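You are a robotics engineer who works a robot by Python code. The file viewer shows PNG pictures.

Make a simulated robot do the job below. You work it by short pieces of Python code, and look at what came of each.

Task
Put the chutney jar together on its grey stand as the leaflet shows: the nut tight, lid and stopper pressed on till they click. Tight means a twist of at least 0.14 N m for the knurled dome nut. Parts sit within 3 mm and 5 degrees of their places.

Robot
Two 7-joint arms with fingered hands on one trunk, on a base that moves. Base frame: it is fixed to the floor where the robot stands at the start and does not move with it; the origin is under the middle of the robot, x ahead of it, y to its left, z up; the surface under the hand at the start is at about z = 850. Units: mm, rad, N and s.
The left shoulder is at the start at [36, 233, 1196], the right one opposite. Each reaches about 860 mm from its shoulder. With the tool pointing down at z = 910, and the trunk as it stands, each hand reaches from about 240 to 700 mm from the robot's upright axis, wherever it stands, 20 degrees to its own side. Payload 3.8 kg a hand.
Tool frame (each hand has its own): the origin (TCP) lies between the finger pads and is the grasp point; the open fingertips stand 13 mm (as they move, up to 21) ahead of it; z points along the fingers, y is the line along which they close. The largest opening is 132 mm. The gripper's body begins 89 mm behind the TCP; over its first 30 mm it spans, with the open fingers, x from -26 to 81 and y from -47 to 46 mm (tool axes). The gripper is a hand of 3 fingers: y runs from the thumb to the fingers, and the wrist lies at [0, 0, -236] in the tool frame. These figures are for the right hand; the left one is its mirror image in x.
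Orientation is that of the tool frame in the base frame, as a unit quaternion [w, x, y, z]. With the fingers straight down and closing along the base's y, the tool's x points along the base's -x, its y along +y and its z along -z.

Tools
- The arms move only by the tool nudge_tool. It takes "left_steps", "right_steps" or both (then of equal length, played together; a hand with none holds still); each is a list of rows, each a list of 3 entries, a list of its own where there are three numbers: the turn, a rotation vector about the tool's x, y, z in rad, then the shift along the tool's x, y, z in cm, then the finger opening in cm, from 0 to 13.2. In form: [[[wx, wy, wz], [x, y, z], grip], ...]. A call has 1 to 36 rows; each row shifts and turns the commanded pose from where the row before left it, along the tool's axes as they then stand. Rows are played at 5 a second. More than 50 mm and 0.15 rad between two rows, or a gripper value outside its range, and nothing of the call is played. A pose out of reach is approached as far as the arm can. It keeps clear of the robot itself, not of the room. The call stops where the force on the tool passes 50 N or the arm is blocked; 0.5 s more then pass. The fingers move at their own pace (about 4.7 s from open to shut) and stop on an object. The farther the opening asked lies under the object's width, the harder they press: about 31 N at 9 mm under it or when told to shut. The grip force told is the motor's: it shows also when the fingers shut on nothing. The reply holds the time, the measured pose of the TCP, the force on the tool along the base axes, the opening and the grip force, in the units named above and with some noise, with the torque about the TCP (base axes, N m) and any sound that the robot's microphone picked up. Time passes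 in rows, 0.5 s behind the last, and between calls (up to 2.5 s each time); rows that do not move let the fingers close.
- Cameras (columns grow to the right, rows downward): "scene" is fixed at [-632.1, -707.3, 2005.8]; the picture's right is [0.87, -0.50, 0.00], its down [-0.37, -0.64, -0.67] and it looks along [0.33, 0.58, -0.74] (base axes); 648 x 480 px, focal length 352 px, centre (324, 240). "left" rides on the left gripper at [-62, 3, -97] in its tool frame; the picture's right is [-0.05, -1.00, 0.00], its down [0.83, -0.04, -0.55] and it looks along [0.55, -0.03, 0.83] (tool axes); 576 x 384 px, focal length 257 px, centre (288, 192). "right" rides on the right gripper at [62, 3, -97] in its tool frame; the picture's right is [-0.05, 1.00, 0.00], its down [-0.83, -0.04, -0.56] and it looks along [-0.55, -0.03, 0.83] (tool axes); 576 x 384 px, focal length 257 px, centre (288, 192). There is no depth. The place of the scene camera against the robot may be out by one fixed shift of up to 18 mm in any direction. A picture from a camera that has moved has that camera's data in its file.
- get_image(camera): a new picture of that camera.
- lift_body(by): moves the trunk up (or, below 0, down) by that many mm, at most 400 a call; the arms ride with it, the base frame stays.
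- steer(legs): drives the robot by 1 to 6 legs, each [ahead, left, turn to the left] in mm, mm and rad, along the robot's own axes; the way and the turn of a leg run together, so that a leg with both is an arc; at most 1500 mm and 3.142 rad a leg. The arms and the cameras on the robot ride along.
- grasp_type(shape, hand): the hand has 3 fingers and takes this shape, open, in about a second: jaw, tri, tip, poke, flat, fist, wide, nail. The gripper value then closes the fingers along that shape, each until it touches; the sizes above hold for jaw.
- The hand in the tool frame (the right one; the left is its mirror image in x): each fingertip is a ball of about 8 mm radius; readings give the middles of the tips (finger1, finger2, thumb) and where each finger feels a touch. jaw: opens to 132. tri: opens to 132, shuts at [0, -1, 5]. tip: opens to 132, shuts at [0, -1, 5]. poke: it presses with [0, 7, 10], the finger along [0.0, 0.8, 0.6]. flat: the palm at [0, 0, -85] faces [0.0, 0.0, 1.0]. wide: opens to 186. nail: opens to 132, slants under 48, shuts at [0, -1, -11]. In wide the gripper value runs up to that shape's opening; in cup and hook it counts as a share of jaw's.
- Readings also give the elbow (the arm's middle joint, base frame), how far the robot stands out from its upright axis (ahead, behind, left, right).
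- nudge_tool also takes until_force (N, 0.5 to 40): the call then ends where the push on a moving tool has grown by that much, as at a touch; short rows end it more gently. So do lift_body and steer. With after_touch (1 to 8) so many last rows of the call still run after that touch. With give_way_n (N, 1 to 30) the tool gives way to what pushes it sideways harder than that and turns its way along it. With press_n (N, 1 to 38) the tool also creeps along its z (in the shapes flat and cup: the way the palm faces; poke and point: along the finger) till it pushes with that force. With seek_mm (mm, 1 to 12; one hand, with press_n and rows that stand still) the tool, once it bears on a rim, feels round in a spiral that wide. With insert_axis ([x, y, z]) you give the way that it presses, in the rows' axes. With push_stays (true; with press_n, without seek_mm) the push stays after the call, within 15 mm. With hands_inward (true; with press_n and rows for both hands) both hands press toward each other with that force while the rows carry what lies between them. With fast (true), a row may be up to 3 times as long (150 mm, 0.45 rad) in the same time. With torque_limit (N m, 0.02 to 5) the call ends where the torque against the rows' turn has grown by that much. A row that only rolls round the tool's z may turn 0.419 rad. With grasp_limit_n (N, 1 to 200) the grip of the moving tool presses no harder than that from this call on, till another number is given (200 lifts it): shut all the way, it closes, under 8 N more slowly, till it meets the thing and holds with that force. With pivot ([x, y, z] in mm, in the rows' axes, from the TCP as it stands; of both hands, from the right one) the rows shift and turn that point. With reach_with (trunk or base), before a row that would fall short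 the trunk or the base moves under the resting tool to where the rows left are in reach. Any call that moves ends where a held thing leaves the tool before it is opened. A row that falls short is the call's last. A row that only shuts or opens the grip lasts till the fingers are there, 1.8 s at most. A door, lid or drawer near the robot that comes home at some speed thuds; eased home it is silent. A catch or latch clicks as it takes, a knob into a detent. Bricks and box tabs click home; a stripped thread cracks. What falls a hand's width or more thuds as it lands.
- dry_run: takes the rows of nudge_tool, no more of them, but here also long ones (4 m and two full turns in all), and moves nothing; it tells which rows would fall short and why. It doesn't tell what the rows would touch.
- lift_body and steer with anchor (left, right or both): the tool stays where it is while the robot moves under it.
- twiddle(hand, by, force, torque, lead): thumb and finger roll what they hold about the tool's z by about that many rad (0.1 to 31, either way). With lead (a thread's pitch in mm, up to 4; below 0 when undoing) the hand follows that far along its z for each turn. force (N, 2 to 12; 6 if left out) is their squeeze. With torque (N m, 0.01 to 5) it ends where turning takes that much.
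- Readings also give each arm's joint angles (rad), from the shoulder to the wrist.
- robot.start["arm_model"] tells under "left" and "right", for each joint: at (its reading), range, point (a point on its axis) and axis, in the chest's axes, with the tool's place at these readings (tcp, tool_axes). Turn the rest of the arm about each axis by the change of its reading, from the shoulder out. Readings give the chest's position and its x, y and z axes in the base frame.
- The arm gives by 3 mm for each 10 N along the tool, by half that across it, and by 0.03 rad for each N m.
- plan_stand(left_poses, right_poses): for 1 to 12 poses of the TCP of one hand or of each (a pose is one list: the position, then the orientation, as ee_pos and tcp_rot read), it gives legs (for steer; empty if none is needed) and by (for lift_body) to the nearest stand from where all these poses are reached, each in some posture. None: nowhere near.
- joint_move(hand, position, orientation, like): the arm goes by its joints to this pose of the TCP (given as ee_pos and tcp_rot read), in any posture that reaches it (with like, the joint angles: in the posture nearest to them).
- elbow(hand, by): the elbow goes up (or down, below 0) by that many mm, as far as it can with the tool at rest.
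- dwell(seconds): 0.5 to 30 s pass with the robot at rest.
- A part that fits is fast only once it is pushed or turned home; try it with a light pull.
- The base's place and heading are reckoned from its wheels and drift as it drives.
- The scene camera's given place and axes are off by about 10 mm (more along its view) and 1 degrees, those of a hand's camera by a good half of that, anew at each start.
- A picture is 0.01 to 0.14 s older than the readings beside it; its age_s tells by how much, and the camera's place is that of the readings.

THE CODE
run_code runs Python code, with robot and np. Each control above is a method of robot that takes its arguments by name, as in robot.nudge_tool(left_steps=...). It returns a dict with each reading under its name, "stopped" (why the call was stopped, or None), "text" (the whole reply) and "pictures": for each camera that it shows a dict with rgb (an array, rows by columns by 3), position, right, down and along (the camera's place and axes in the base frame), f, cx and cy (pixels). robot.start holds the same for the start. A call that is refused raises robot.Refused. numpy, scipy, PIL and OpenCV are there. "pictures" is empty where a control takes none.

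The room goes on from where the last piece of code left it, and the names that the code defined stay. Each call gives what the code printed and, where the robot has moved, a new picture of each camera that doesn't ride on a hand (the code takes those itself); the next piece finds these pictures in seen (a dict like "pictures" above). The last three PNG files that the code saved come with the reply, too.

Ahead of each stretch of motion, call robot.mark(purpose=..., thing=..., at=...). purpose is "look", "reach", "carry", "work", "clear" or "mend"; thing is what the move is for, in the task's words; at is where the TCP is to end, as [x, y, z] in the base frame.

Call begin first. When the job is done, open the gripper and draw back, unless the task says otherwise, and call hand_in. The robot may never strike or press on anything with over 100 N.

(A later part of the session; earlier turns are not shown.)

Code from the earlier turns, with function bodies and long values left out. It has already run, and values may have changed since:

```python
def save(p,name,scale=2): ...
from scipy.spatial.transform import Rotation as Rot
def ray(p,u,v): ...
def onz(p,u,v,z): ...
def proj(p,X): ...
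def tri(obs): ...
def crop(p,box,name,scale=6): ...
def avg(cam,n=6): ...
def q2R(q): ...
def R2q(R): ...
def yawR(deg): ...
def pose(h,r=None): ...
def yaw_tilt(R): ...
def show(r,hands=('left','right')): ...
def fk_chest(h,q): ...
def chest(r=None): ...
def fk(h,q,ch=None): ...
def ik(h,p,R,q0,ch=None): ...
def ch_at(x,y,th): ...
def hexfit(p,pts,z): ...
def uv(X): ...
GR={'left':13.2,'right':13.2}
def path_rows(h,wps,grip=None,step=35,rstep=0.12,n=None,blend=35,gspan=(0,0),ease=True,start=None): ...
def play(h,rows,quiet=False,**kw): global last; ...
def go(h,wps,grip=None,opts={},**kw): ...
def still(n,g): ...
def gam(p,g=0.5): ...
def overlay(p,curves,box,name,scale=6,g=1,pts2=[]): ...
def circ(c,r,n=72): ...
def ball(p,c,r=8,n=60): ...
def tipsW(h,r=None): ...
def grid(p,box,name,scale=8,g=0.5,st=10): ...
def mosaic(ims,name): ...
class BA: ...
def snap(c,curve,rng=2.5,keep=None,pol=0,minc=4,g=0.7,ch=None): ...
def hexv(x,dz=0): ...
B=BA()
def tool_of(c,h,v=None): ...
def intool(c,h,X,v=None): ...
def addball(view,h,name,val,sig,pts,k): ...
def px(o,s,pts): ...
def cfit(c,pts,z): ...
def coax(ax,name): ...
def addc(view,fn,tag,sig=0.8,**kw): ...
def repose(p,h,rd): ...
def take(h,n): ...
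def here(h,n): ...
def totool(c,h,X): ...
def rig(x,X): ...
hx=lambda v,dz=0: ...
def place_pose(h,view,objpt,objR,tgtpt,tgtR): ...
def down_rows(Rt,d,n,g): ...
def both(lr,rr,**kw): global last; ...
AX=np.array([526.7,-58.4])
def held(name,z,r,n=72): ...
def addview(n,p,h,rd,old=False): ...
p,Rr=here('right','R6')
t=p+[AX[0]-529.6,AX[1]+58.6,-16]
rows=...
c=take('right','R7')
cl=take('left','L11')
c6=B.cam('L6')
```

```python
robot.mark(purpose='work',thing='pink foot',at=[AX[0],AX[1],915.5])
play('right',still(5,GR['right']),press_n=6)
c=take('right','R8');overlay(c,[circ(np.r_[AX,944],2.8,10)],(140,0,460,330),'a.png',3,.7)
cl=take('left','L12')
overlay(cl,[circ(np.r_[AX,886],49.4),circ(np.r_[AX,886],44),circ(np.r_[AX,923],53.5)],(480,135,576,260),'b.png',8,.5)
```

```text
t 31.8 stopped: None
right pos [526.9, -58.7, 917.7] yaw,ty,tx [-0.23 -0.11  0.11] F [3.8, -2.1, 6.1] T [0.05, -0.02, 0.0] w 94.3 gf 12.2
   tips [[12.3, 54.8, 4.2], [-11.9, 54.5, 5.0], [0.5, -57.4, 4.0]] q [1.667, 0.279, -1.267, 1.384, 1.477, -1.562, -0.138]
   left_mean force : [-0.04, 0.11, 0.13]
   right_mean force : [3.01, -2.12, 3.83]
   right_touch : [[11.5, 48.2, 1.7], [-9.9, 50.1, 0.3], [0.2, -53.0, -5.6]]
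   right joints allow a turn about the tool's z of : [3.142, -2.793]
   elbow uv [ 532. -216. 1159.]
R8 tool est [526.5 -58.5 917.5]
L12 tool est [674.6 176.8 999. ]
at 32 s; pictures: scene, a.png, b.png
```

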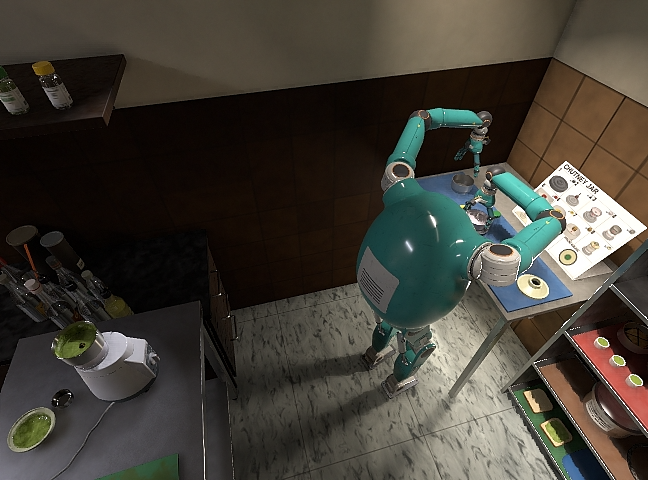

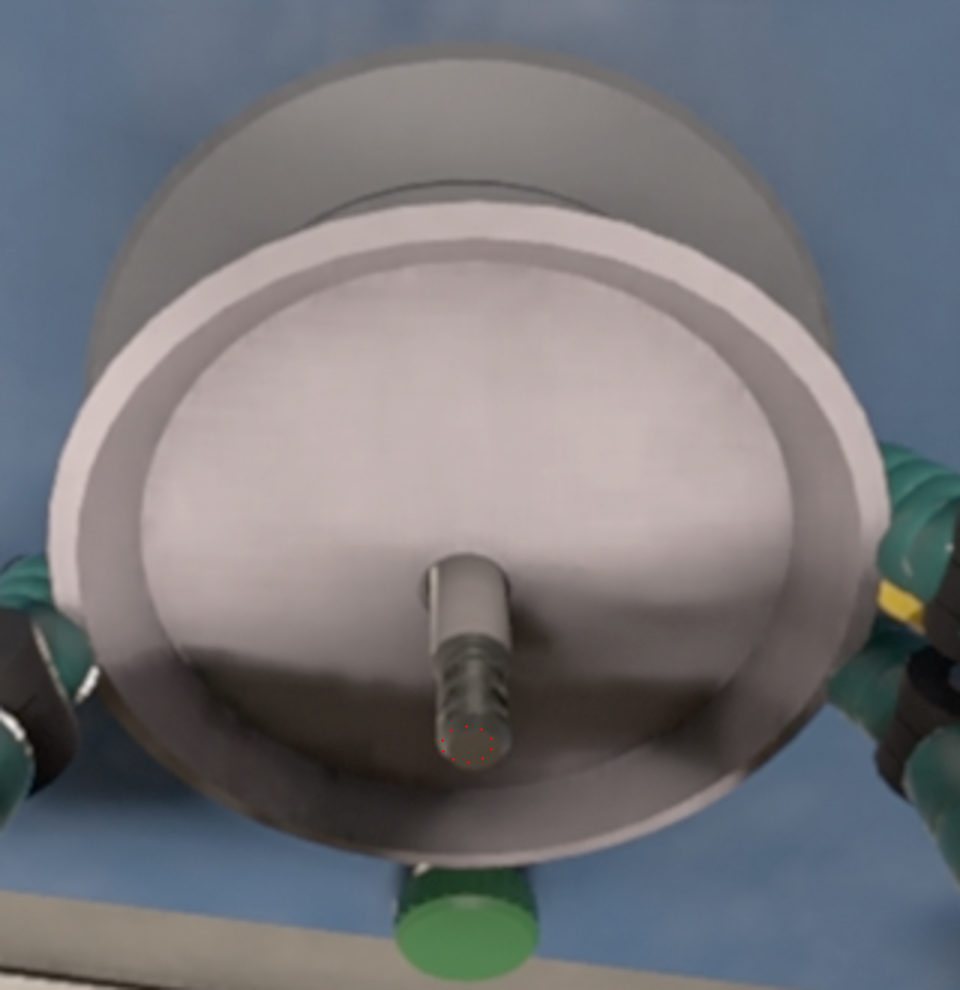

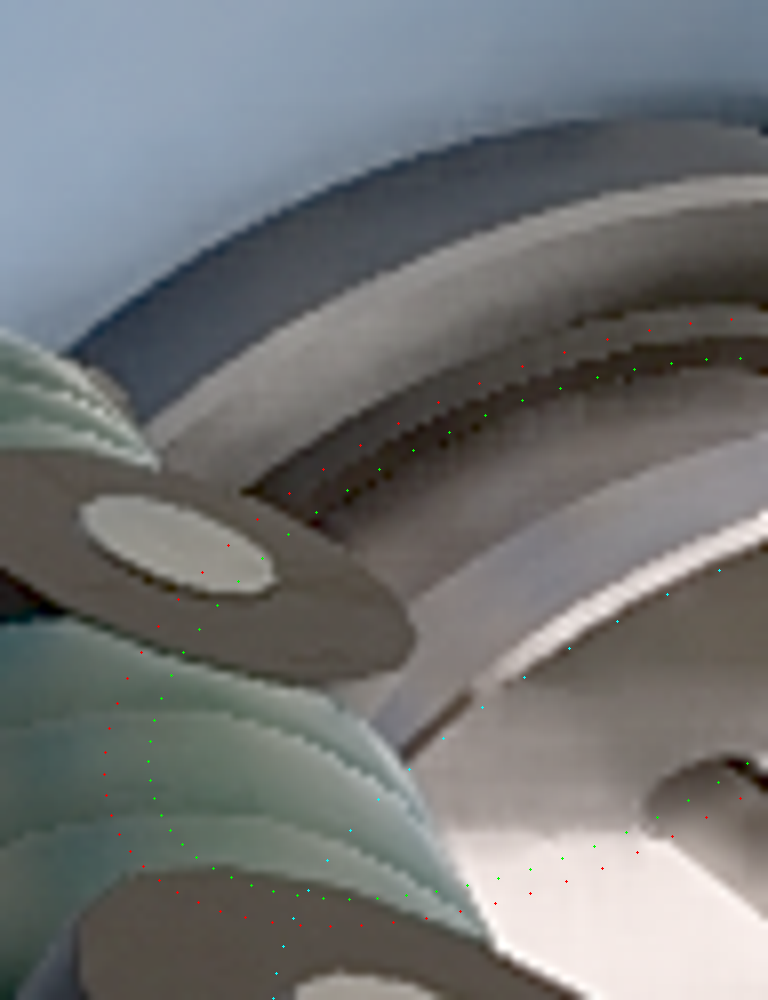

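```python
# learn the inner circles of the foot from the picture on the mat
B.par('dfl',[889,46.5]);B.par('dri',[900.5,50])
c4=B.cam('R4')
B.cv('R4',lambda v,c:circ(v['dh'],v['dfl'][1]),px((0,0),2,[(443,265),(731,260),(590,122),(590,394)]),.7,'dfl')
B.cv('R4',lambda v,c:circ(np.r_[v['dh'][:2],v['drim'][0]],v['dri'][1]),px((0,0),2,[(421,265),(754,260),(590,107)]),.7,'dri')
B.solve(free=['dfl','dri'],views=['R4'],verbose=False)
addc('R4',lambda v,c:circ(v['dh'],v['dfl'][1]),'dfl',1,rng=2,pol=-1,keep=lambda q,n:n[1]<.4)
addc('R4',lambda v,c:circ(np.r_[v['dh'][:2],v['drim'][0]],v['dri'][1]),'dri',1,rng=2,pol=1,keep=lambda q,n:n[1]<.4)
B.solve(verbose=['dfl','dri','dh','drim'])
def fitheld(view,name,init,specs,sig=[5,5,5,5,5],extra=[],rngs=(6,3,1.5),box=(140,0,460,330),png=None,scale=3):
    B.par(name,init,sig);n0=len(B.obs)
    for rg in rngs:
        del B.obs[n0:];Us=[]
        for z,r,kw in specs: Us.append(addc(view,held(name,z,r,72 if r>12 else 24),name,0.7,rng=rg,**kw))
        old=B.obs;B.obs=old[n0:];B.solve(free=[name]+extra,verbose=False if rg!=rngs[-1] else [name]+extra);B.obs=old
    del B.obs[n0:]
    c=B.cam(view)
    if png: overlay(c,[held(name,z,r,72 if r>12 else 24)(B.v,c) for z,r,kw in specs],box,png,scale,.7)
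    return B.v[name]
H=B.v['drim'][0]-B.v['dh'][2]
FS=[(H,B.v['drim'][1],dict(pol=-1,keep=lambda q,n:n[1]<-.2 or (n[1]>.7 and q[0]>300))),(H,B.v['dri'][1],dict(pol=1,keep=lambda q,n:n[1]<.1)),(0,B.v['dfl'][1],dict(pol=-1,keep=lambda q,n:n[1]<.3))]
for vw in ['R5','R6','R7','R8']:
    c=B.cam(vw);o=tool_of(c,'right')[0];x=fitheld(vw,'hf',[o[0]+.5,o[1]+.5,o[2]-7.3,0,0],FS,png='a.png');print(vw,o,x[:3]-o)
grid(B.cam('R8'),(265,170,325,270),'b.png',10,.7)
```

```text
dh [ 469.65 -213.43  889.36] +- [0.57 0.51 0.69]
drim [900.57  53.55] +- [0.61 0.16]
dfl [889.    45.55] +- [1000.      0.18]
dri [900.5   50.12] +- [1000.      0.18]
rms L2:bo=0.21 L3:n=0.17 L3:n=0.22 L3:n=0.24 L2:n=0.17 L3:yd=0.16 L4:bh=0.17 L4:bb=0.34 L4:bt=0.07 L6:sh=0.56 L6:sh=0.05 L6:bo=0.24 L6:ring=0.59 L6:st=0.58 L6:hb=0.53 L6:hb=0.95 L6:hb=0.46 L6:hb=0.01 L8:tip=0.06 L8:hs=0.17 L8:bo=0.62 R4:dr=0.15 R4:dh=0.43 L9:yd=0.21 L9:yh=0.05 L9:jr=0.52 L9:jr=0.22 L9:jr=0.13 L9:jf=0.16 L9:jh=0.21 R4:red=0.24 R1:red=0.17 R6:ring=0.39 R6:red=0.16 R5:red=0.24 R6:yd=0.14 R4:dfl=0.60 R4:dri=0.20 R4:dfl=0.31 R4:dri=0.16
hf [ 470.11 -213.45  890.74   -0.29    0.46] +- [0.04 0.04 0.11 0.22 0.15]
rms R5:hf=0.27 R5:hf=0.45 R5:hf=0.51
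R5 [ 469.423 -213.723  896.935] [ 0.682  0.277 -6.196]
hf [529.5  -58.75 982.18  -0.45   0.56] +- [0.04 0.04 0.11 0.23 0.16]
rms R6:hf=0.30 R6:hf=0.48 R6:hf=0.51
R6 [528.821 -59.489 988.44 ] [ 0.681  0.738 -6.259]
hf [526.6  -57.79 912.85  -0.19   1.76] +- [0.04 0.04 0.1  0.21 0.15]
rms R7:hf=0.32 R7:hf=0.51 R7:hf=0.54
R7 [525.963 -58.421 918.781] [ 0.637  0.633 -5.93 ]
hf [527.17 -58.12 912.29   0.09   3.64] +- [0.04 0.04 0.1  0.2  0.13]
rms R8:hf=0.31 R8:hf=0.56 R8:hf=0.58
R8 [526.533 -58.469 917.55 ] [ 0.639  0.351 -5.26 ]
at 32 s; pictures: a.png, b.png
```

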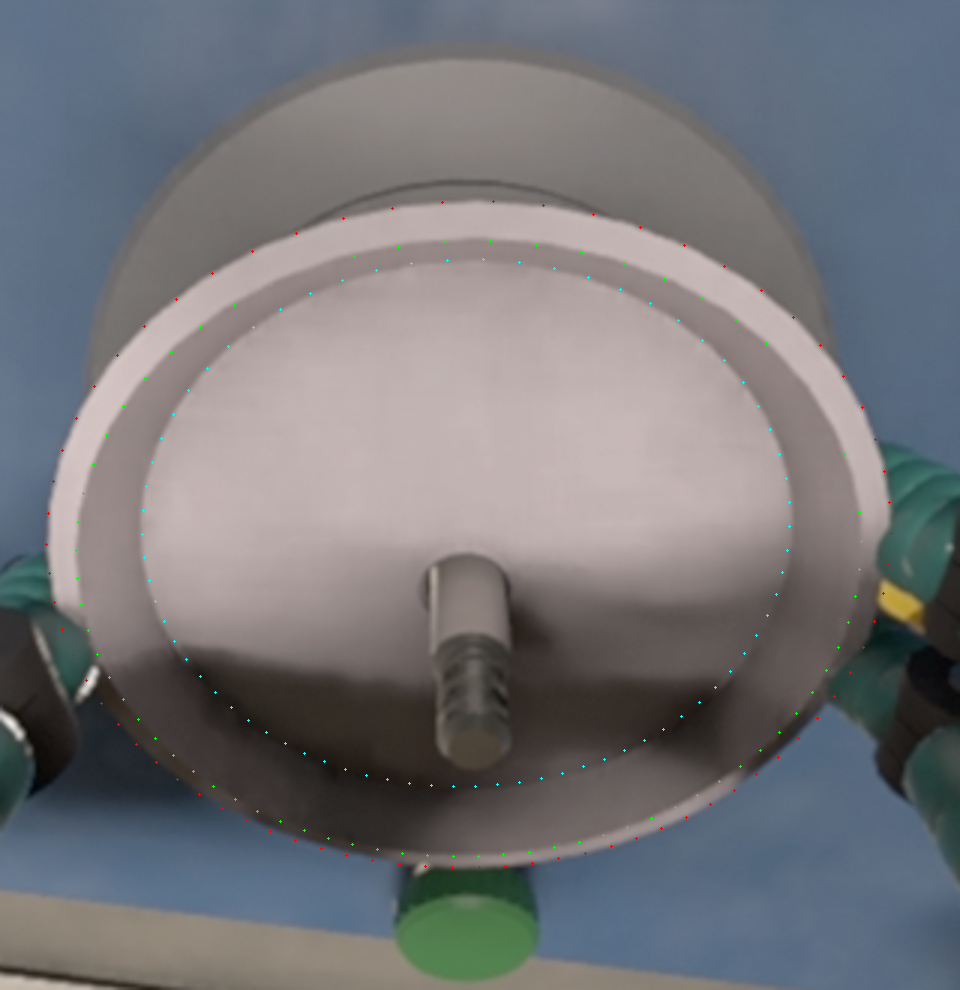

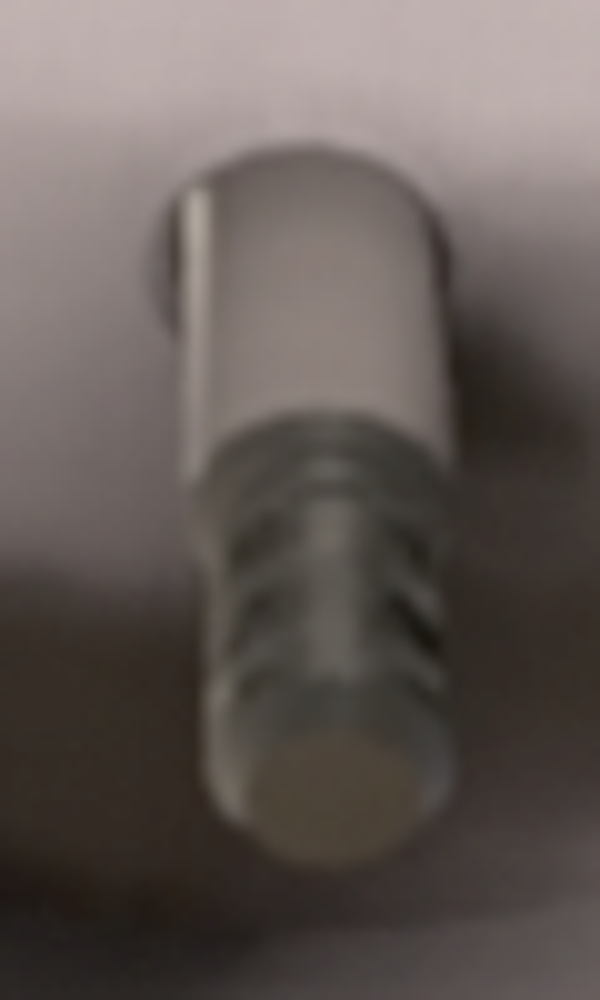

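```python
robot.mark(purpose='mend',thing='pink foot',at=[AX[0],AX[1],915.5])
p,Rr=here('right','R8');hf=B.v['hf']
dR=Rot.from_euler('y',-3.4,degrees=True)
t=hf[:3]+dR.apply(p-hf[:3])+[0.7,-0.3,2.5];Rt=dR*Rr
rows=path_rows('right',[(t,Rt)],start=(p,Rr),n=3,ease=False)
play('right',rows)
c=take('right','R9');o=tool_of(c,'right')[0];x=fitheld('R9','hf',[o[0]+.5,o[1]+.5,o[2]-5.3,0,0],FS,png='a.png');print(o,x[:3]-o)
```

```text
t 32.7 stopped: None
right pos [527.0, -58.0, 918.1] yaw,ty,tx [-0.11 -3.09 -0.  ] F [3.0, -1.5, 3.1] T [0.02, 0.06, 0.0] w 94.3 gf 11.8
   tips [[12.3, 54.8, 4.2], [-11.9, 54.5, 5.0], [0.5, -57.4, 4.0]] q [1.676, 0.291, -1.279, 1.44, 1.435, -1.552, -0.089]
   right_touch : [[11.6, 49.3, 1.1], [-9.7, 49.8, 0.3], [0.2, -51.7, -5.7]]
   right joints allow a turn about the tool's z of : [3.316, -2.793]
   elbow uv [ 534. -220. 1157.]
R9 tool est [526.2 -58.1 918.9]
hf [526.95 -57.64 913.4   -0.07   1.52] +- [0.05 0.04 0.1  0.2  0.14]
rms R9:hf=0.31 R9:hf=0.53 R9:hf=0.62
[526.249 -58.117 918.931] [ 0.697  0.474 -5.536]
at 33 s; pictures: scene, a.png
```

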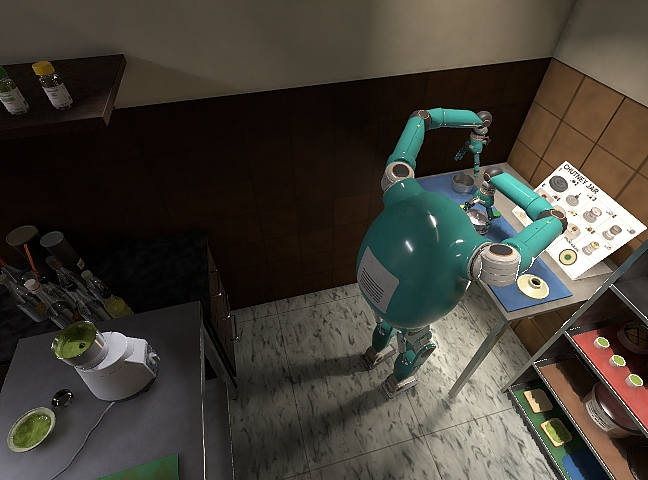

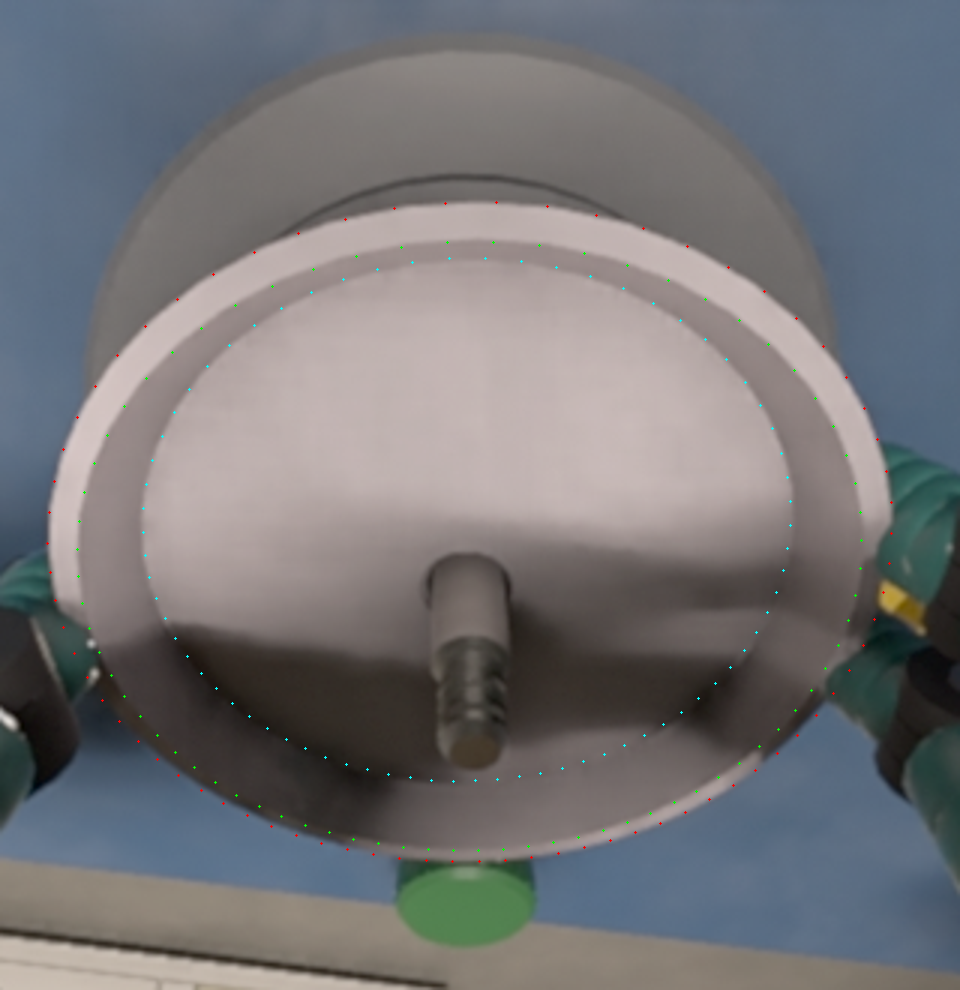

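```python
def rel(h,d,n=1,grip=None,rot=None):
    Rr=pose(h)[1];return [[(Rr.inv().apply(np.radians(rot))/n).tolist() if rot is not None else [0,0,0],(Rr.inv().apply(d)/10/n).tolist(),GR[h] if grip is None else grip] for i in range(n)]
play('right',rel('right',[1.2,-0.5,0],2,rot=[0,-1,0]))
c=take('right','R10');o=tool_of(c,'right')[0];x=fitheld('R10','hf',[o[0]+.5,o[1]+.5,o[2]-5.3,0,0],FS,png='a.png');print(o,x[:3]-o)
```

```text
t 33.2 stopped: None
right pos [527.4, -58.1, 917.8] yaw,ty,tx [ 0.13 -3.9   0.35] F [2.7, -1.6, 2.1] T [-0.02, 0.04, 0.05] w 94.3 gf 12.2
   tips [[12.3, 54.8, 4.2], [-11.6, 54.8, 5.1], [0.5, -57.4, 4.0]] q [1.674, 0.297, -1.283, 1.457, 1.421, -1.545, -0.079]
   right_touch : [[10.8, 49.3, 1.4], [-10.7, 50.3, 0.3], [0.5, -52.1, -4.8]]
   right joints allow a turn about the tool's z of : [3.316, -2.793]
   elbow uv [ 531. -226. 1161.]
R10 tool est [526.3 -57.9 918.5]
hf [526.9  -57.32 912.96   0.3    1.64] +- [0.05 0.04 0.1  0.19 0.13]
rms R10:hf=0.27 R10:hf=0.55 R10:hf=0.66
[526.314 -57.872 918.463] [ 0.582  0.548 -5.5  ]
at 33 s; pictures: scene, a.png
```

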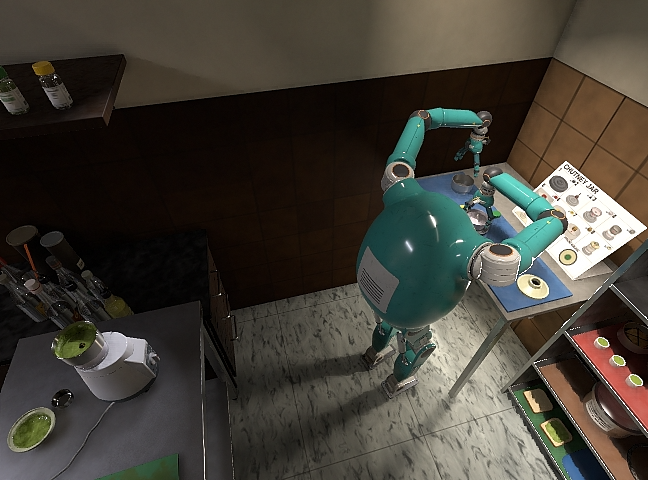

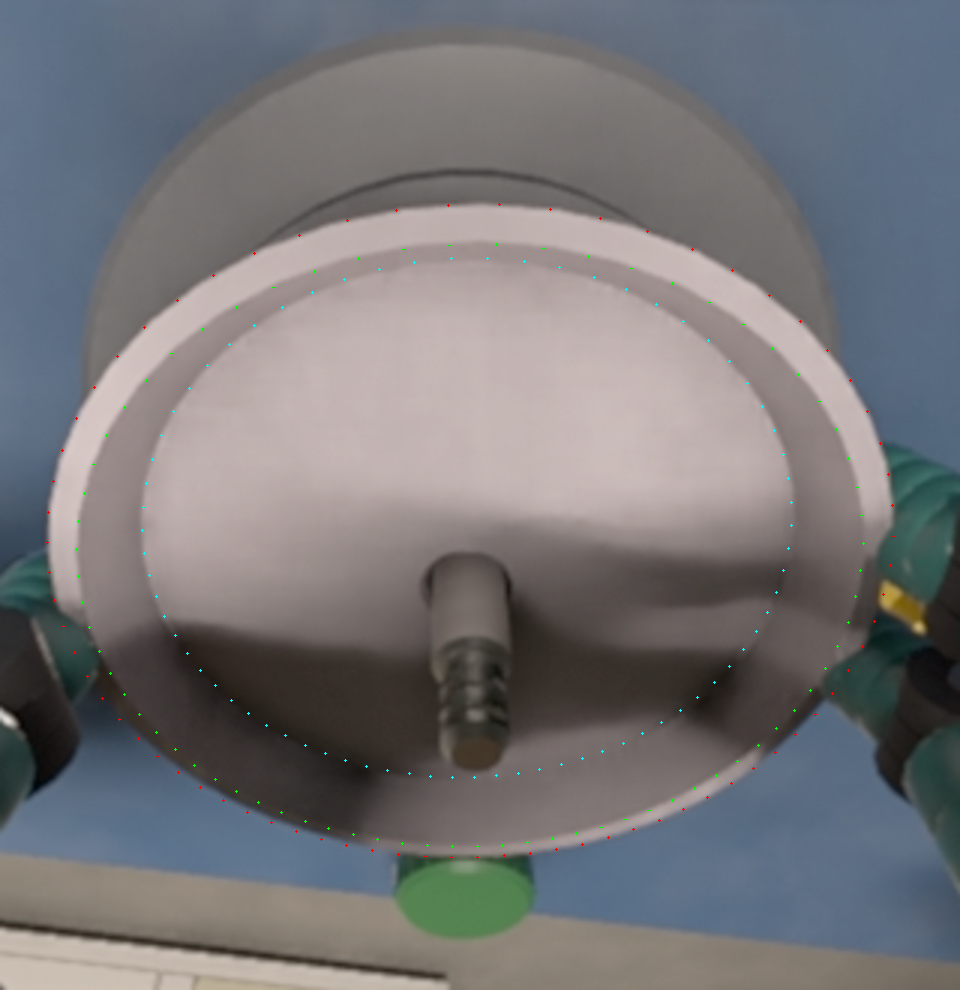

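```python
B.par('stin',[882.7,62.5],[0.3,10])
B.cv('L6',coax('sock','stin'),px((170,20),5,[(1000,75),(1160,300),(1222,520),(62,500),(110,300),(330,62)]),.8,'stin')
B.solve(free=['stin'],views=['L6'],verbose=['stin'])
def fitstand(view,box=None,png=None):
    B.par('tmp',[AX[0],AX[1],882.7,0,0],[5,5,1e-3,1e-3,1e-3])
    kp=lambda q,n:n[1]<-.3
    return fitheld(view,'tmp',[AX[0],AX[1],882.7,0,0],[(0,B.v['stin'][1],dict(pol=-1,keep=kp))],sig=[5,5,1,1e-3,1e-3],rngs=(3,2),png=png)
for vw in ['R7','R8','R9','R10']:
    c=B.cam(vw);o=tool_of(c,'right')[0];s=fitstand(vw,png='a.png').copy()
    x=fitheld(vw,'hf',[o[0]+.5,o[1]+.5,o[2]-5.3,0,0],FS).copy();x[3:]-=[-0.29,0.46]
    print('==',vw,'tool-stand',o-s[:3],'skirt-stand',rig(np.r_[x,0],[0,0,-27])-s[:3],'hole-stand',x[:3]-s[:3])
cl=take('left','L13')
overlay(cl,[circ(np.r_[AX,886],49.4)],(480,135,576,260),'b.png',8,.5)
```

```text
stin [882.63  63.36] +- [0.29 0.17]
rms L6:sh=0.56 L6:sh=0.05 L6:bo=0.24 L6:ring=0.59 L6:st=0.58 L6:hb=0.54 L6:hb=0.96 L6:hb=0.46 L6:hb=0.01 L6:stin=1.56
tmp [526.94 -58.1  882.3   -0.    -0.  ] +- [0.07 0.14 0.73 0.   0.  ]
rms R7:tmp=0.15
hf [526.6  -57.78 912.85  -0.19   1.76] +- [0.04 0.04 0.1  0.21 0.14]
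rms R7:hf=0.32 R7:hf=0.52 R7:hf=0.55
== R7 tool-stand [-0.982 -0.325 36.477] skirt-stand [-0.958  0.36   3.553] hole-stand [-0.345  0.312 30.546]
tmp [526.65 -58.24 882.55   0.    -0.  ] +- [0.07 0.14 0.76 0.   0.  ]
rms R8:tmp=0.08
hf [527.17 -58.12 912.3    0.07   3.64] +- [0.04 0.04 0.11 0.2  0.14]
rms R8:hf=0.30 R8:hf=0.56 R8:hf=0.57
== R8 tool-stand [-0.118 -0.231 34.996] skirt-stand [-0.979  0.292  2.788] hole-stand [ 0.519  0.12  29.746]
tmp [527.34 -57.85 882.69   0.    -0.  ] +- [0.07 0.2  0.88 0.   0.  ]
rms R9:tmp=0.20
hf [526.95 -57.64 913.4   -0.07   1.52] +- [0.05 0.04 0.1  0.2  0.14]
rms R9:hf=0.31 R9:hf=0.53 R9:hf=0.62
== R9 tool-stand [-1.095 -0.263 36.246] skirt-stand [-0.9    0.313  3.715] hole-stand [-0.399  0.211 30.71 ]
tmp [527.11 -57.45 882.46   0.    -0.  ] +- [0.06 0.16 0.79 0.   0.  ]
rms R10:tmp=0.17
hf [526.9  -57.32 912.96   0.3    1.64] +- [0.05 0.04 0.1  0.19 0.13]
rms R10:hf=0.27 R10:hf=0.55 R10:hf=0.66
== R10 tool-stand [-0.795 -0.419 36.006] skirt-stand [-0.769  0.406  3.513] hole-stand [-0.213  0.129 30.505]
L13 tool est [674.4 176.7 999.7]
at 33 s; pictures: a.png, b.png
```

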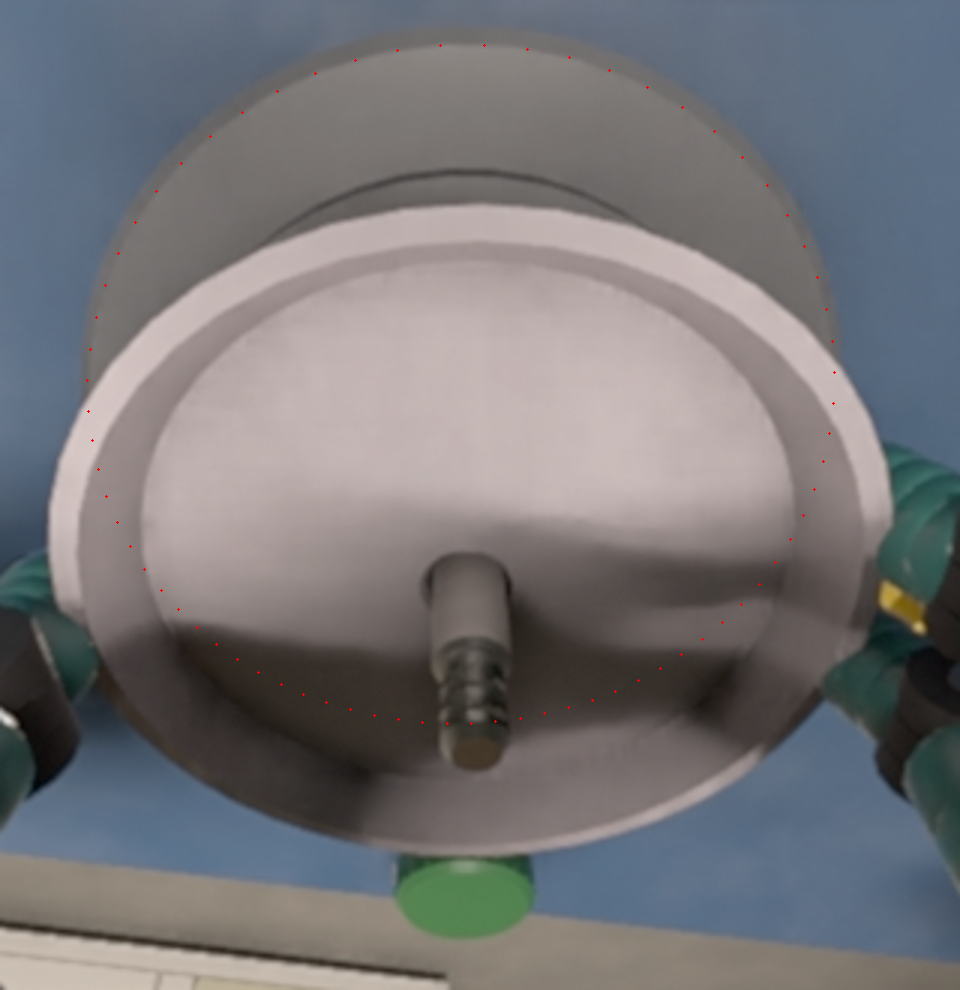

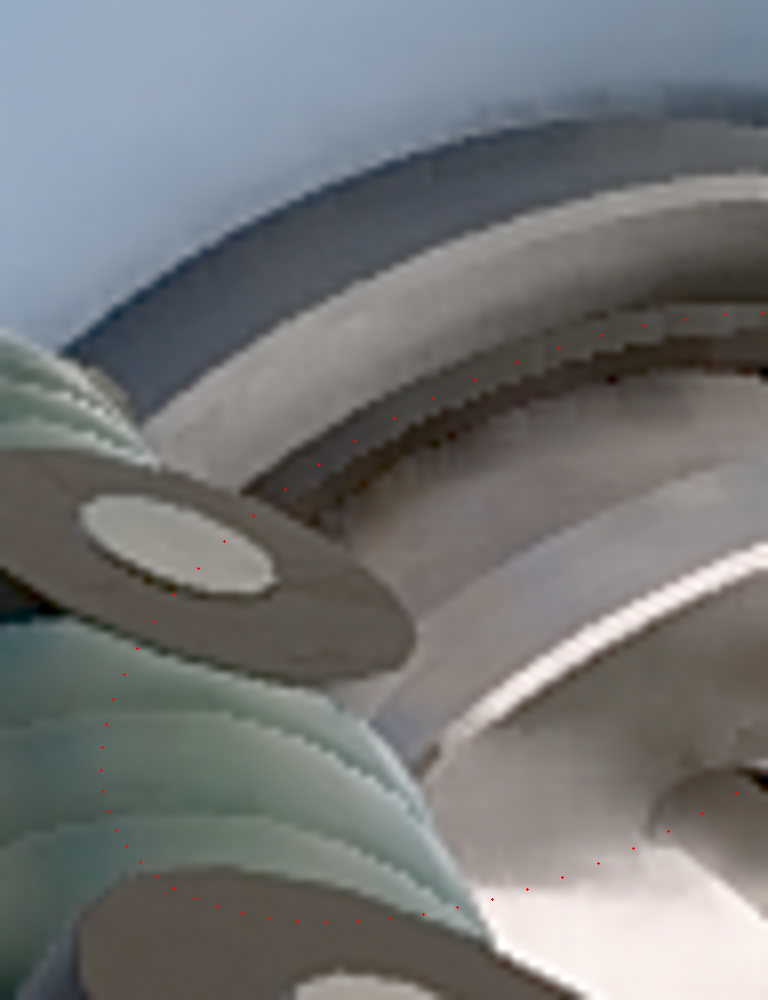

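```python
def chk(name):
    c=take('right',name);o=tool_of(c,'right')[0];s=fitstand(name).copy()
    x=fitheld(name,'hf',np.r_[B.v['hf'][:3],0,1],FS,png='a.png').copy();x[3:]-=[-0.29,0.46]
    print('==','tool-stand',o-s[:3],'skirt-stand',rig(np.r_[x,0],[0,0,-27])-s[:3],'hole-stand',x[:3]-s[:3],'tilt',x[3:])
play('right',rel('right',[1.4,-0.7,0],2)+rel('right',[0,0,-3],3))
chk('R11')
```

```text
t 34.4 stopped: None
right pos [527.3, -58.2, 915.5] yaw,ty,tx [-0.11 -4.24  0.23] F [-0.3, 0.3, 1.5] T [-0.05, -0.01, -0.02] w 94.4 gf 12.0
   tips [[12.3, 54.8, 4.2], [-11.6, 54.8, 5.1], [0.5, -57.4, 4.0]] q [1.669, 0.298, -1.286, 1.459, 1.414, -1.538, -0.079]
   right_touch : [[10.8, 49.3, 0.2], [-10.1, 50.2, 0.0], [0.2, -51.9, -5.2]]
   right joints allow a turn about the tool's z of : [3.316, -2.793]
   elbow uv [ 532. -222. 1160.]
R11 tool est [527.2 -58.9 915.8]
tmp [526.81 -57.81 882.63  -0.    -0.  ] +- [0.06 0.15 0.7  0.   0.  ]
rms R11:tmp=0.15
hf [527.79 -58.18 910.32   0.18   0.14] +- [0.05 0.04 0.1  0.2  0.13]
rms R11:hf=0.26 R11:hf=0.54 R11:hf=0.60
== tool-stand [ 0.413 -1.06  33.169] skirt-stand [ 1.124 -0.144  0.694] hole-stand [ 0.975 -0.365 27.693] tilt [ 0.469 -0.316]
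at 34 s; pictures: scene, a.png
```

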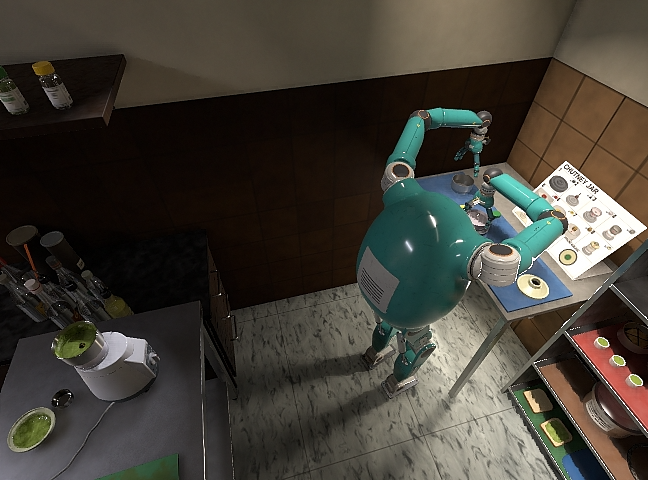

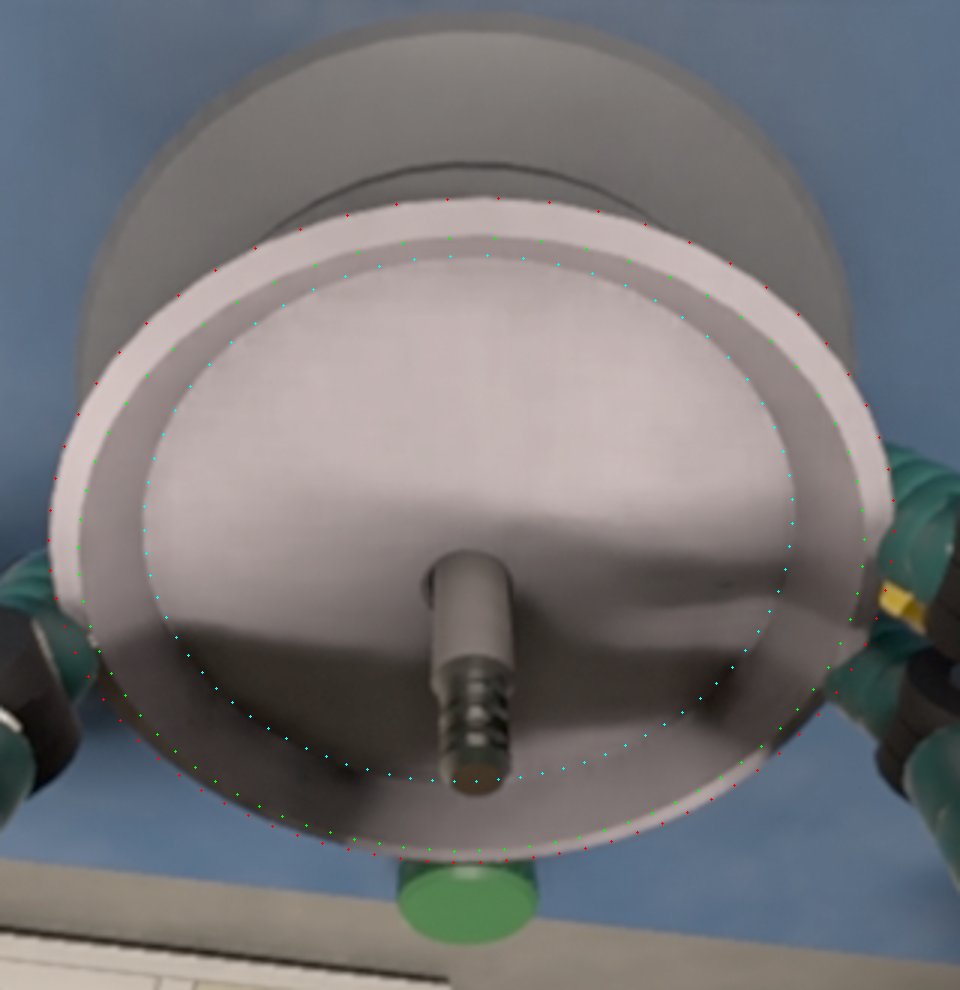

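```python
robot.mark(purpose='clear',thing='pink foot',at=[527,-58,975])
play('right',still(1,12.5))
last=robot.grasp_type(shape='nail',hand='right');GR['right']=13.2
chk('R12')
rd=B.v['red'];j=B.v['jar']
robot.mark(purpose='reach',thing='jar (left hand), red washer (right hand)',at=[j[0],j[1],908])
p,Rr=here('right','R12')
rr=path_rows('right',[((p[0],p[1],990),yawR(0)),((rd[0],rd[1]+60,975),None),((rd[0],rd[1],940),None)],grip=4.2,gspan=(0.25,0.3),start=(p,Rr),n=15)
cl=take('left','L14')
lr=path_rows('left',[((j[0],j[1],950),yawR(-13))],start=here('left','L14'),n=15)
both(lr,rr)
c=take('left','L15');overlay(c,[coax('jar','jrim')(B.v,c),coax('jar','jfl')(B.v,c),circ(np.r_[AX,920],53.5)],(0,0,576,384),'b.png',2,.7)
c=take('right','R13');overlay(c,[circ(B.v['red'],13.7,24)],(0,0,576,384),'c.png',2,.7)
```

```text
t 35.8 stopped: None
right pos [527.0, -60.2, 913.3] yaw,ty,tx [-0.11 -4.24  0.23] F [-0.2, -0.5, 0.1] T [0.0, 0.0, 0.02] w 123.4 gf 0.0
   tips [[12.3, 70.6, 5.8], [-11.9, 71.9, 4.4], [0.4, -72.8, 4.2]] q [1.667, 0.298, -1.288, 1.459, 1.412, -1.538, -0.079]
   left_mean force : [0.24, -0.14, -0.18]
   right_mean force : [-0.38, 0.06, 0.4]
   right joints allow a turn about the tool's z of : [3.316, -2.793]
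   elbow uv [ 533. -224. 1160.]
R12 tool est [527.2 -59.7 913.7]
tmp [526.66 -58.41 882.66   0.    -0.  ] +- [0.07 0.22 0.94 0.   0.  ]
rms R12:tmp=0.13
hf [527.5  -58.43 908.91  -0.34   0.14] +- [0.04 0.04 0.1  0.19 0.13]
rms R12:hf=0.28 R12:hf=0.54 R12:hf=0.68
== tool-stand [ 0.521 -1.262 31.059] skirt-stand [ 0.994 -0.051 -0.757] hole-stand [ 0.842 -0.025 26.242] tilt [-0.054 -0.323]
L14 tool est [674.4 176.7 999.6]
t 40.1 stopped: None
left pos [677.4, 170.4, 949.8] yaw,ty,tx [-12.86   0.11   0.01] F [0.4, 0.4, -0.6] T [-0.02, 0.02, -0.01] w 131.7 gf 0.1
   tips [[-11.4, 73.7, 5.4], [11.9, 74.1, 6.3], [0.3, -75.4, 3.2]] q [1.73, 1.079, -1.649, 1.18, -1.274, 1.361, -1.379]
right pos [569.8, -315.3, 941.8] yaw,ty,tx [-0.11 -0.23 -0.11] F [-0.6, 0.1, 0.3] T [-0.02, -0.03, -0.01] w 40.7 gf 0.1
   tips [[12.3, 28.4, -10.8], [-12.4, 27.7, -11.2], [-0.2, -29.8, -12.1]] q [1.475, 0.962, -1.155, 1.766, 1.538, -1.587, -0.461]
   left joints allow a turn about the tool's z of : [1.571, -4.538]
   right joints allow a turn about the tool's z of : [3.491, -2.443]
[ 316.  360. 1239.] [ 539. -444. 1173.]
L15 tool est [677.8 170.4 950.1]
R13 tool est [ 569.3 -315.   942.2]
at 40 s; pictures: scene, a.png, b.png, c.png
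```

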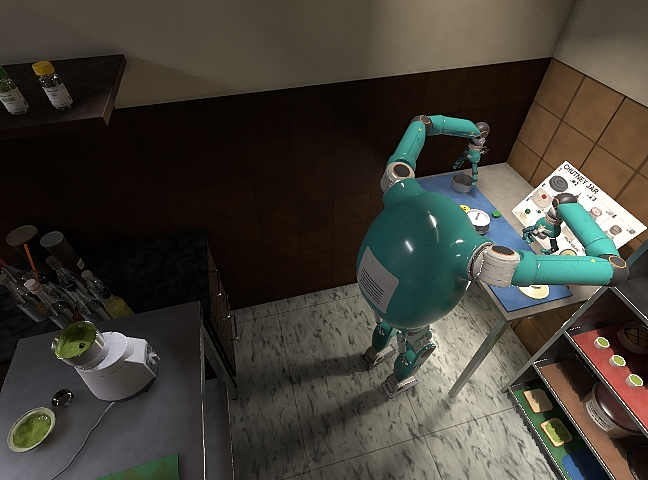

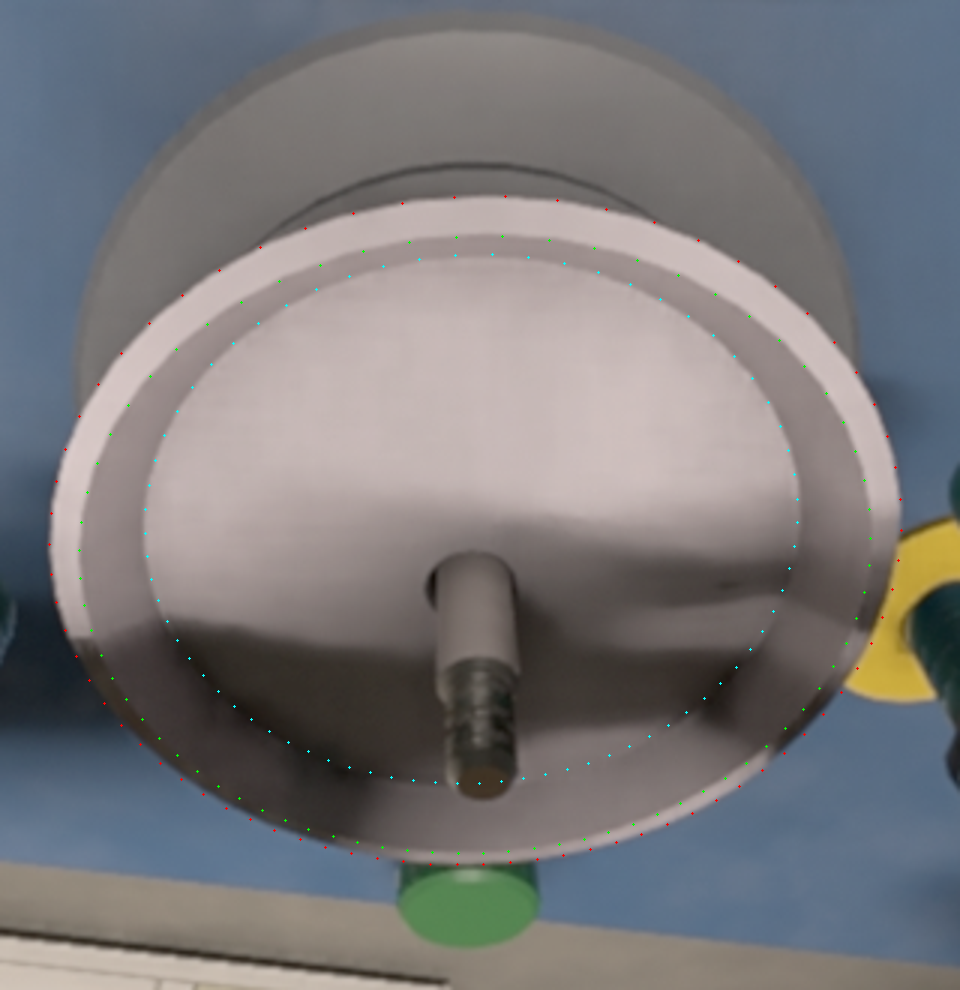

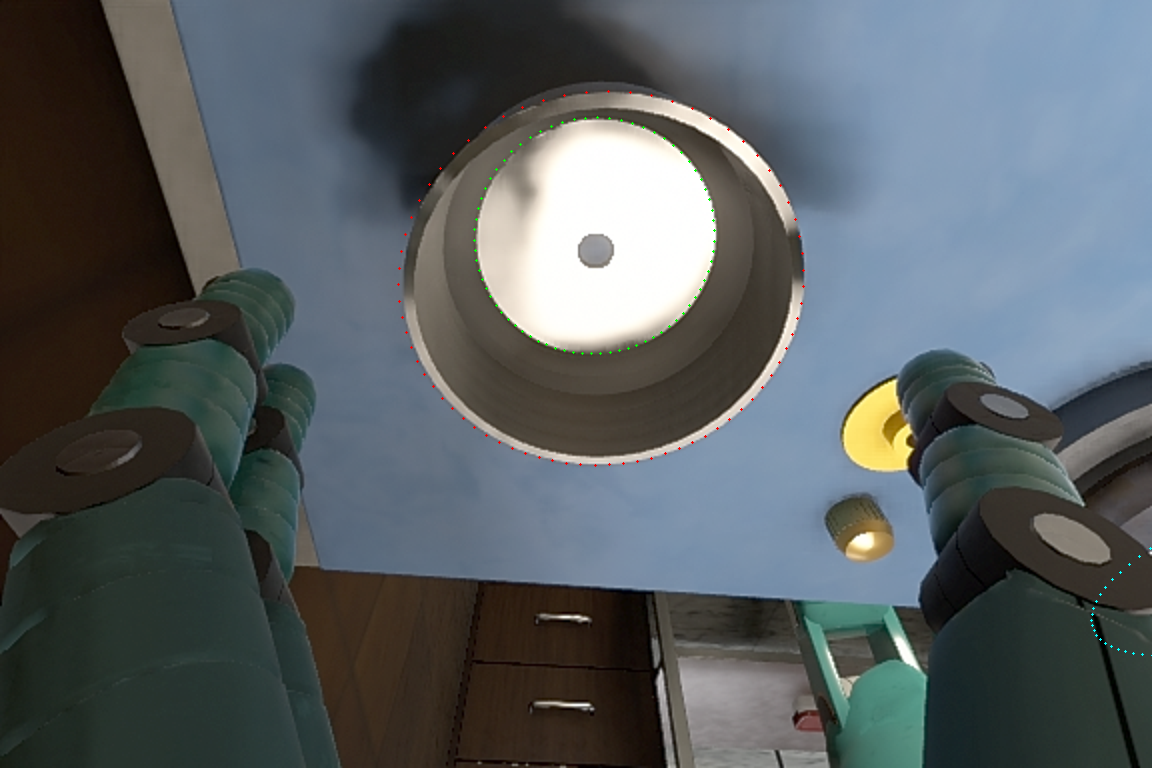

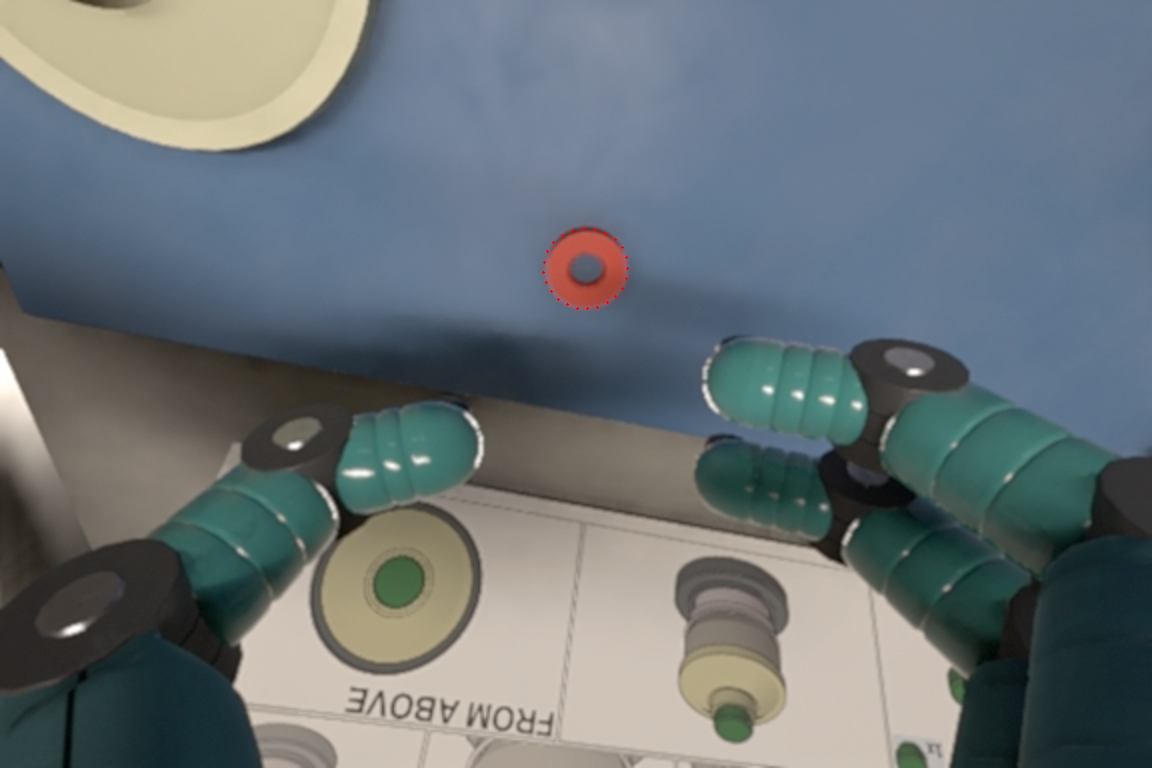

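```python
addc('L15',coax('jar','jrim'),'jr',1.0,rng=3,pol=-1,ch=[1,0,-0.7],keep=lambda q,n:n[1]>-.8);addc('L15',coax('jar','jfl'),'jf',1.0,rng=2,pol=-1)
addc('L15',lambda v,c:circ(np.r_[v['jar'],v['jfl'][0]],v['jh'][1],24),'jh',1.0,rng=2,pol=1)
addc('L15',coax('yh','ydisc'),'yd',1.0,rng=2,pol=-1,ch=[1,0,0],keep=lambda q,n:q[0]<446)
B.par('jri',[49]);B.par('jmid',[885,49])
B.cv('L15',lambda v,c:circ(np.r_[v['jar'],v['jrim'][0]],v['jri'][0]),px((0,0),2,[(414,285),(792,275),(600,455),(620,108),(700,133),(470,415),(730,409)]),.6,'ji')
B.cv('L15',coax('jar','jmid'),px((0,0),2,[(443,235),(753,230),(600,394),(700,350)]),1,'jm')
addc('R13',lambda v,c:circ(v['red'],v['redr'][0],36),'red',1.0,rng=3,pol=-1,ch=[1,0,0])
B.par('jfl',[867,41.4],[2,100])
B.solve(verbose=['jar','jrim','jri','jmid','jfl','jh','red','redr','zm','view_L15','view_R13'])
def onx(view,h,u,v,x):
    c=B.cam(view);o,d=ray(c,u,v);o=totool(c,h,o);d=d@tool_of(c,h)[1];return (o+d*(x-o[0])/d[0]).round(1)
print('tip w22',onx('L6','left',120+277/3,40+345/3,-20),onx('L6','left',120+802/3,40+470/3,-9),onx('L6','left',120+30/3,40+503/3,-21),onx('L6','left',120+1130/3,40+650/3,-10))
print('tip w46',onx('L3','left',140+118/3,40+348/3,-20),onx('L3','left',140+833/3,40+477/3,-9),onx('L3','left',140+1160/3,40+677/3,-10))
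print('open',onx('L15','left',184/2,319/2,-20),onx('L15','left',1004/2,406/2,-9),onx('L15','left',97/2,452/2,-21),onx('L15','left',1072/2,539/2,-10))
print('nail w41',onx('R13','right',909/2,362/2,20),onx('R13','right',297/2,433/2,9),onx('R13','right',82/2,604/2,10))
save(gam(B.cam('L6'),.6),'a.png');save(gam(B.cam('L8'),.6),'b.png')
```

```text
zm [863.69] +- [0.95]
red [ 568.88 -314.77  868.9 ] +- [0.8  0.61 0.9 ]
jar [677.27 170.83] +- [0.65 0.52]
jrim [917.54  52.6 ] +- [1.09 0.39]
jfl [865.39  41.7 ] +- [1.43 0.31]
jh [867.     6.39] +- [1000.      0.12]
redr [13.43] +- [0.12]
view_L15 [ 0.18  0.3   0.16  0.   -0.   -0.  ] +- [0.54 0.48 0.49 0.   0.   0.  ]
view_R13 [-0.38 -0.13  0.09 -0.    0.   -0.  ] +- [0.64 0.59 0.75 0.   0.   0.  ]
jri [49.57] +- [0.4]
jmid [880.01  50.25] +- [2.35 0.86]
rms L4:bt=0.07 L6:sh=0.57 L6:sh=0.06 L6:bo=0.24 L6:ring=0.58 L6:st=0.58 L6:hb=0.53 L6:hb=0.96 L6:hb=0.47 L6:hb=0.01 L8:tip=0.06 L8:hs=0.17 L8:bo=0.63 R4:dr=0.14 R4:dh=0.43 L9:yd=0.23 L9:yh=0.04 L9:jr=0.55 L9:jr=0.26 L9:jr=0.14 L9:jf=0.16 L9:jh=0.22 R4:red=0.27 R1:red=0.24 R6:ring=0.38 R6:red=0.16 R5:red=0.18 R6:yd=0.15 R4:dfl=0.59 R4:dri=0.21 R4:dfl=0.31 R4:dri=0.16 L6:stin=1.51 L15:jr=0.47 L15:jf=0.27 L15:jh=0.20 L15:yd=0.19 L15:ji=0.92 L15:jm=0.69 R13:red=0.15
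tip w22 [-20.   34.5 -10. ] [ -9.  -28.8 -14.6] [-21.   46.1 -42.6] [-10.  -49.4 -43.2]
tip w46 [-20.   45.2 -12. ] [ -9.  -39.8 -15.3] [-10.  -55.6 -46. ]
open [-20.   70.9 -17.5] [ -9.  -71.3 -15.4] [-21.   59.5 -50. ] [-10.  -57.1 -47.2]
nail w41 [ 20.   48.6 -20.9] [  9.  -50.5 -17.9] [ 10.  -60.9 -51. ]
at 40 s; pictures: a.png, b.png
```

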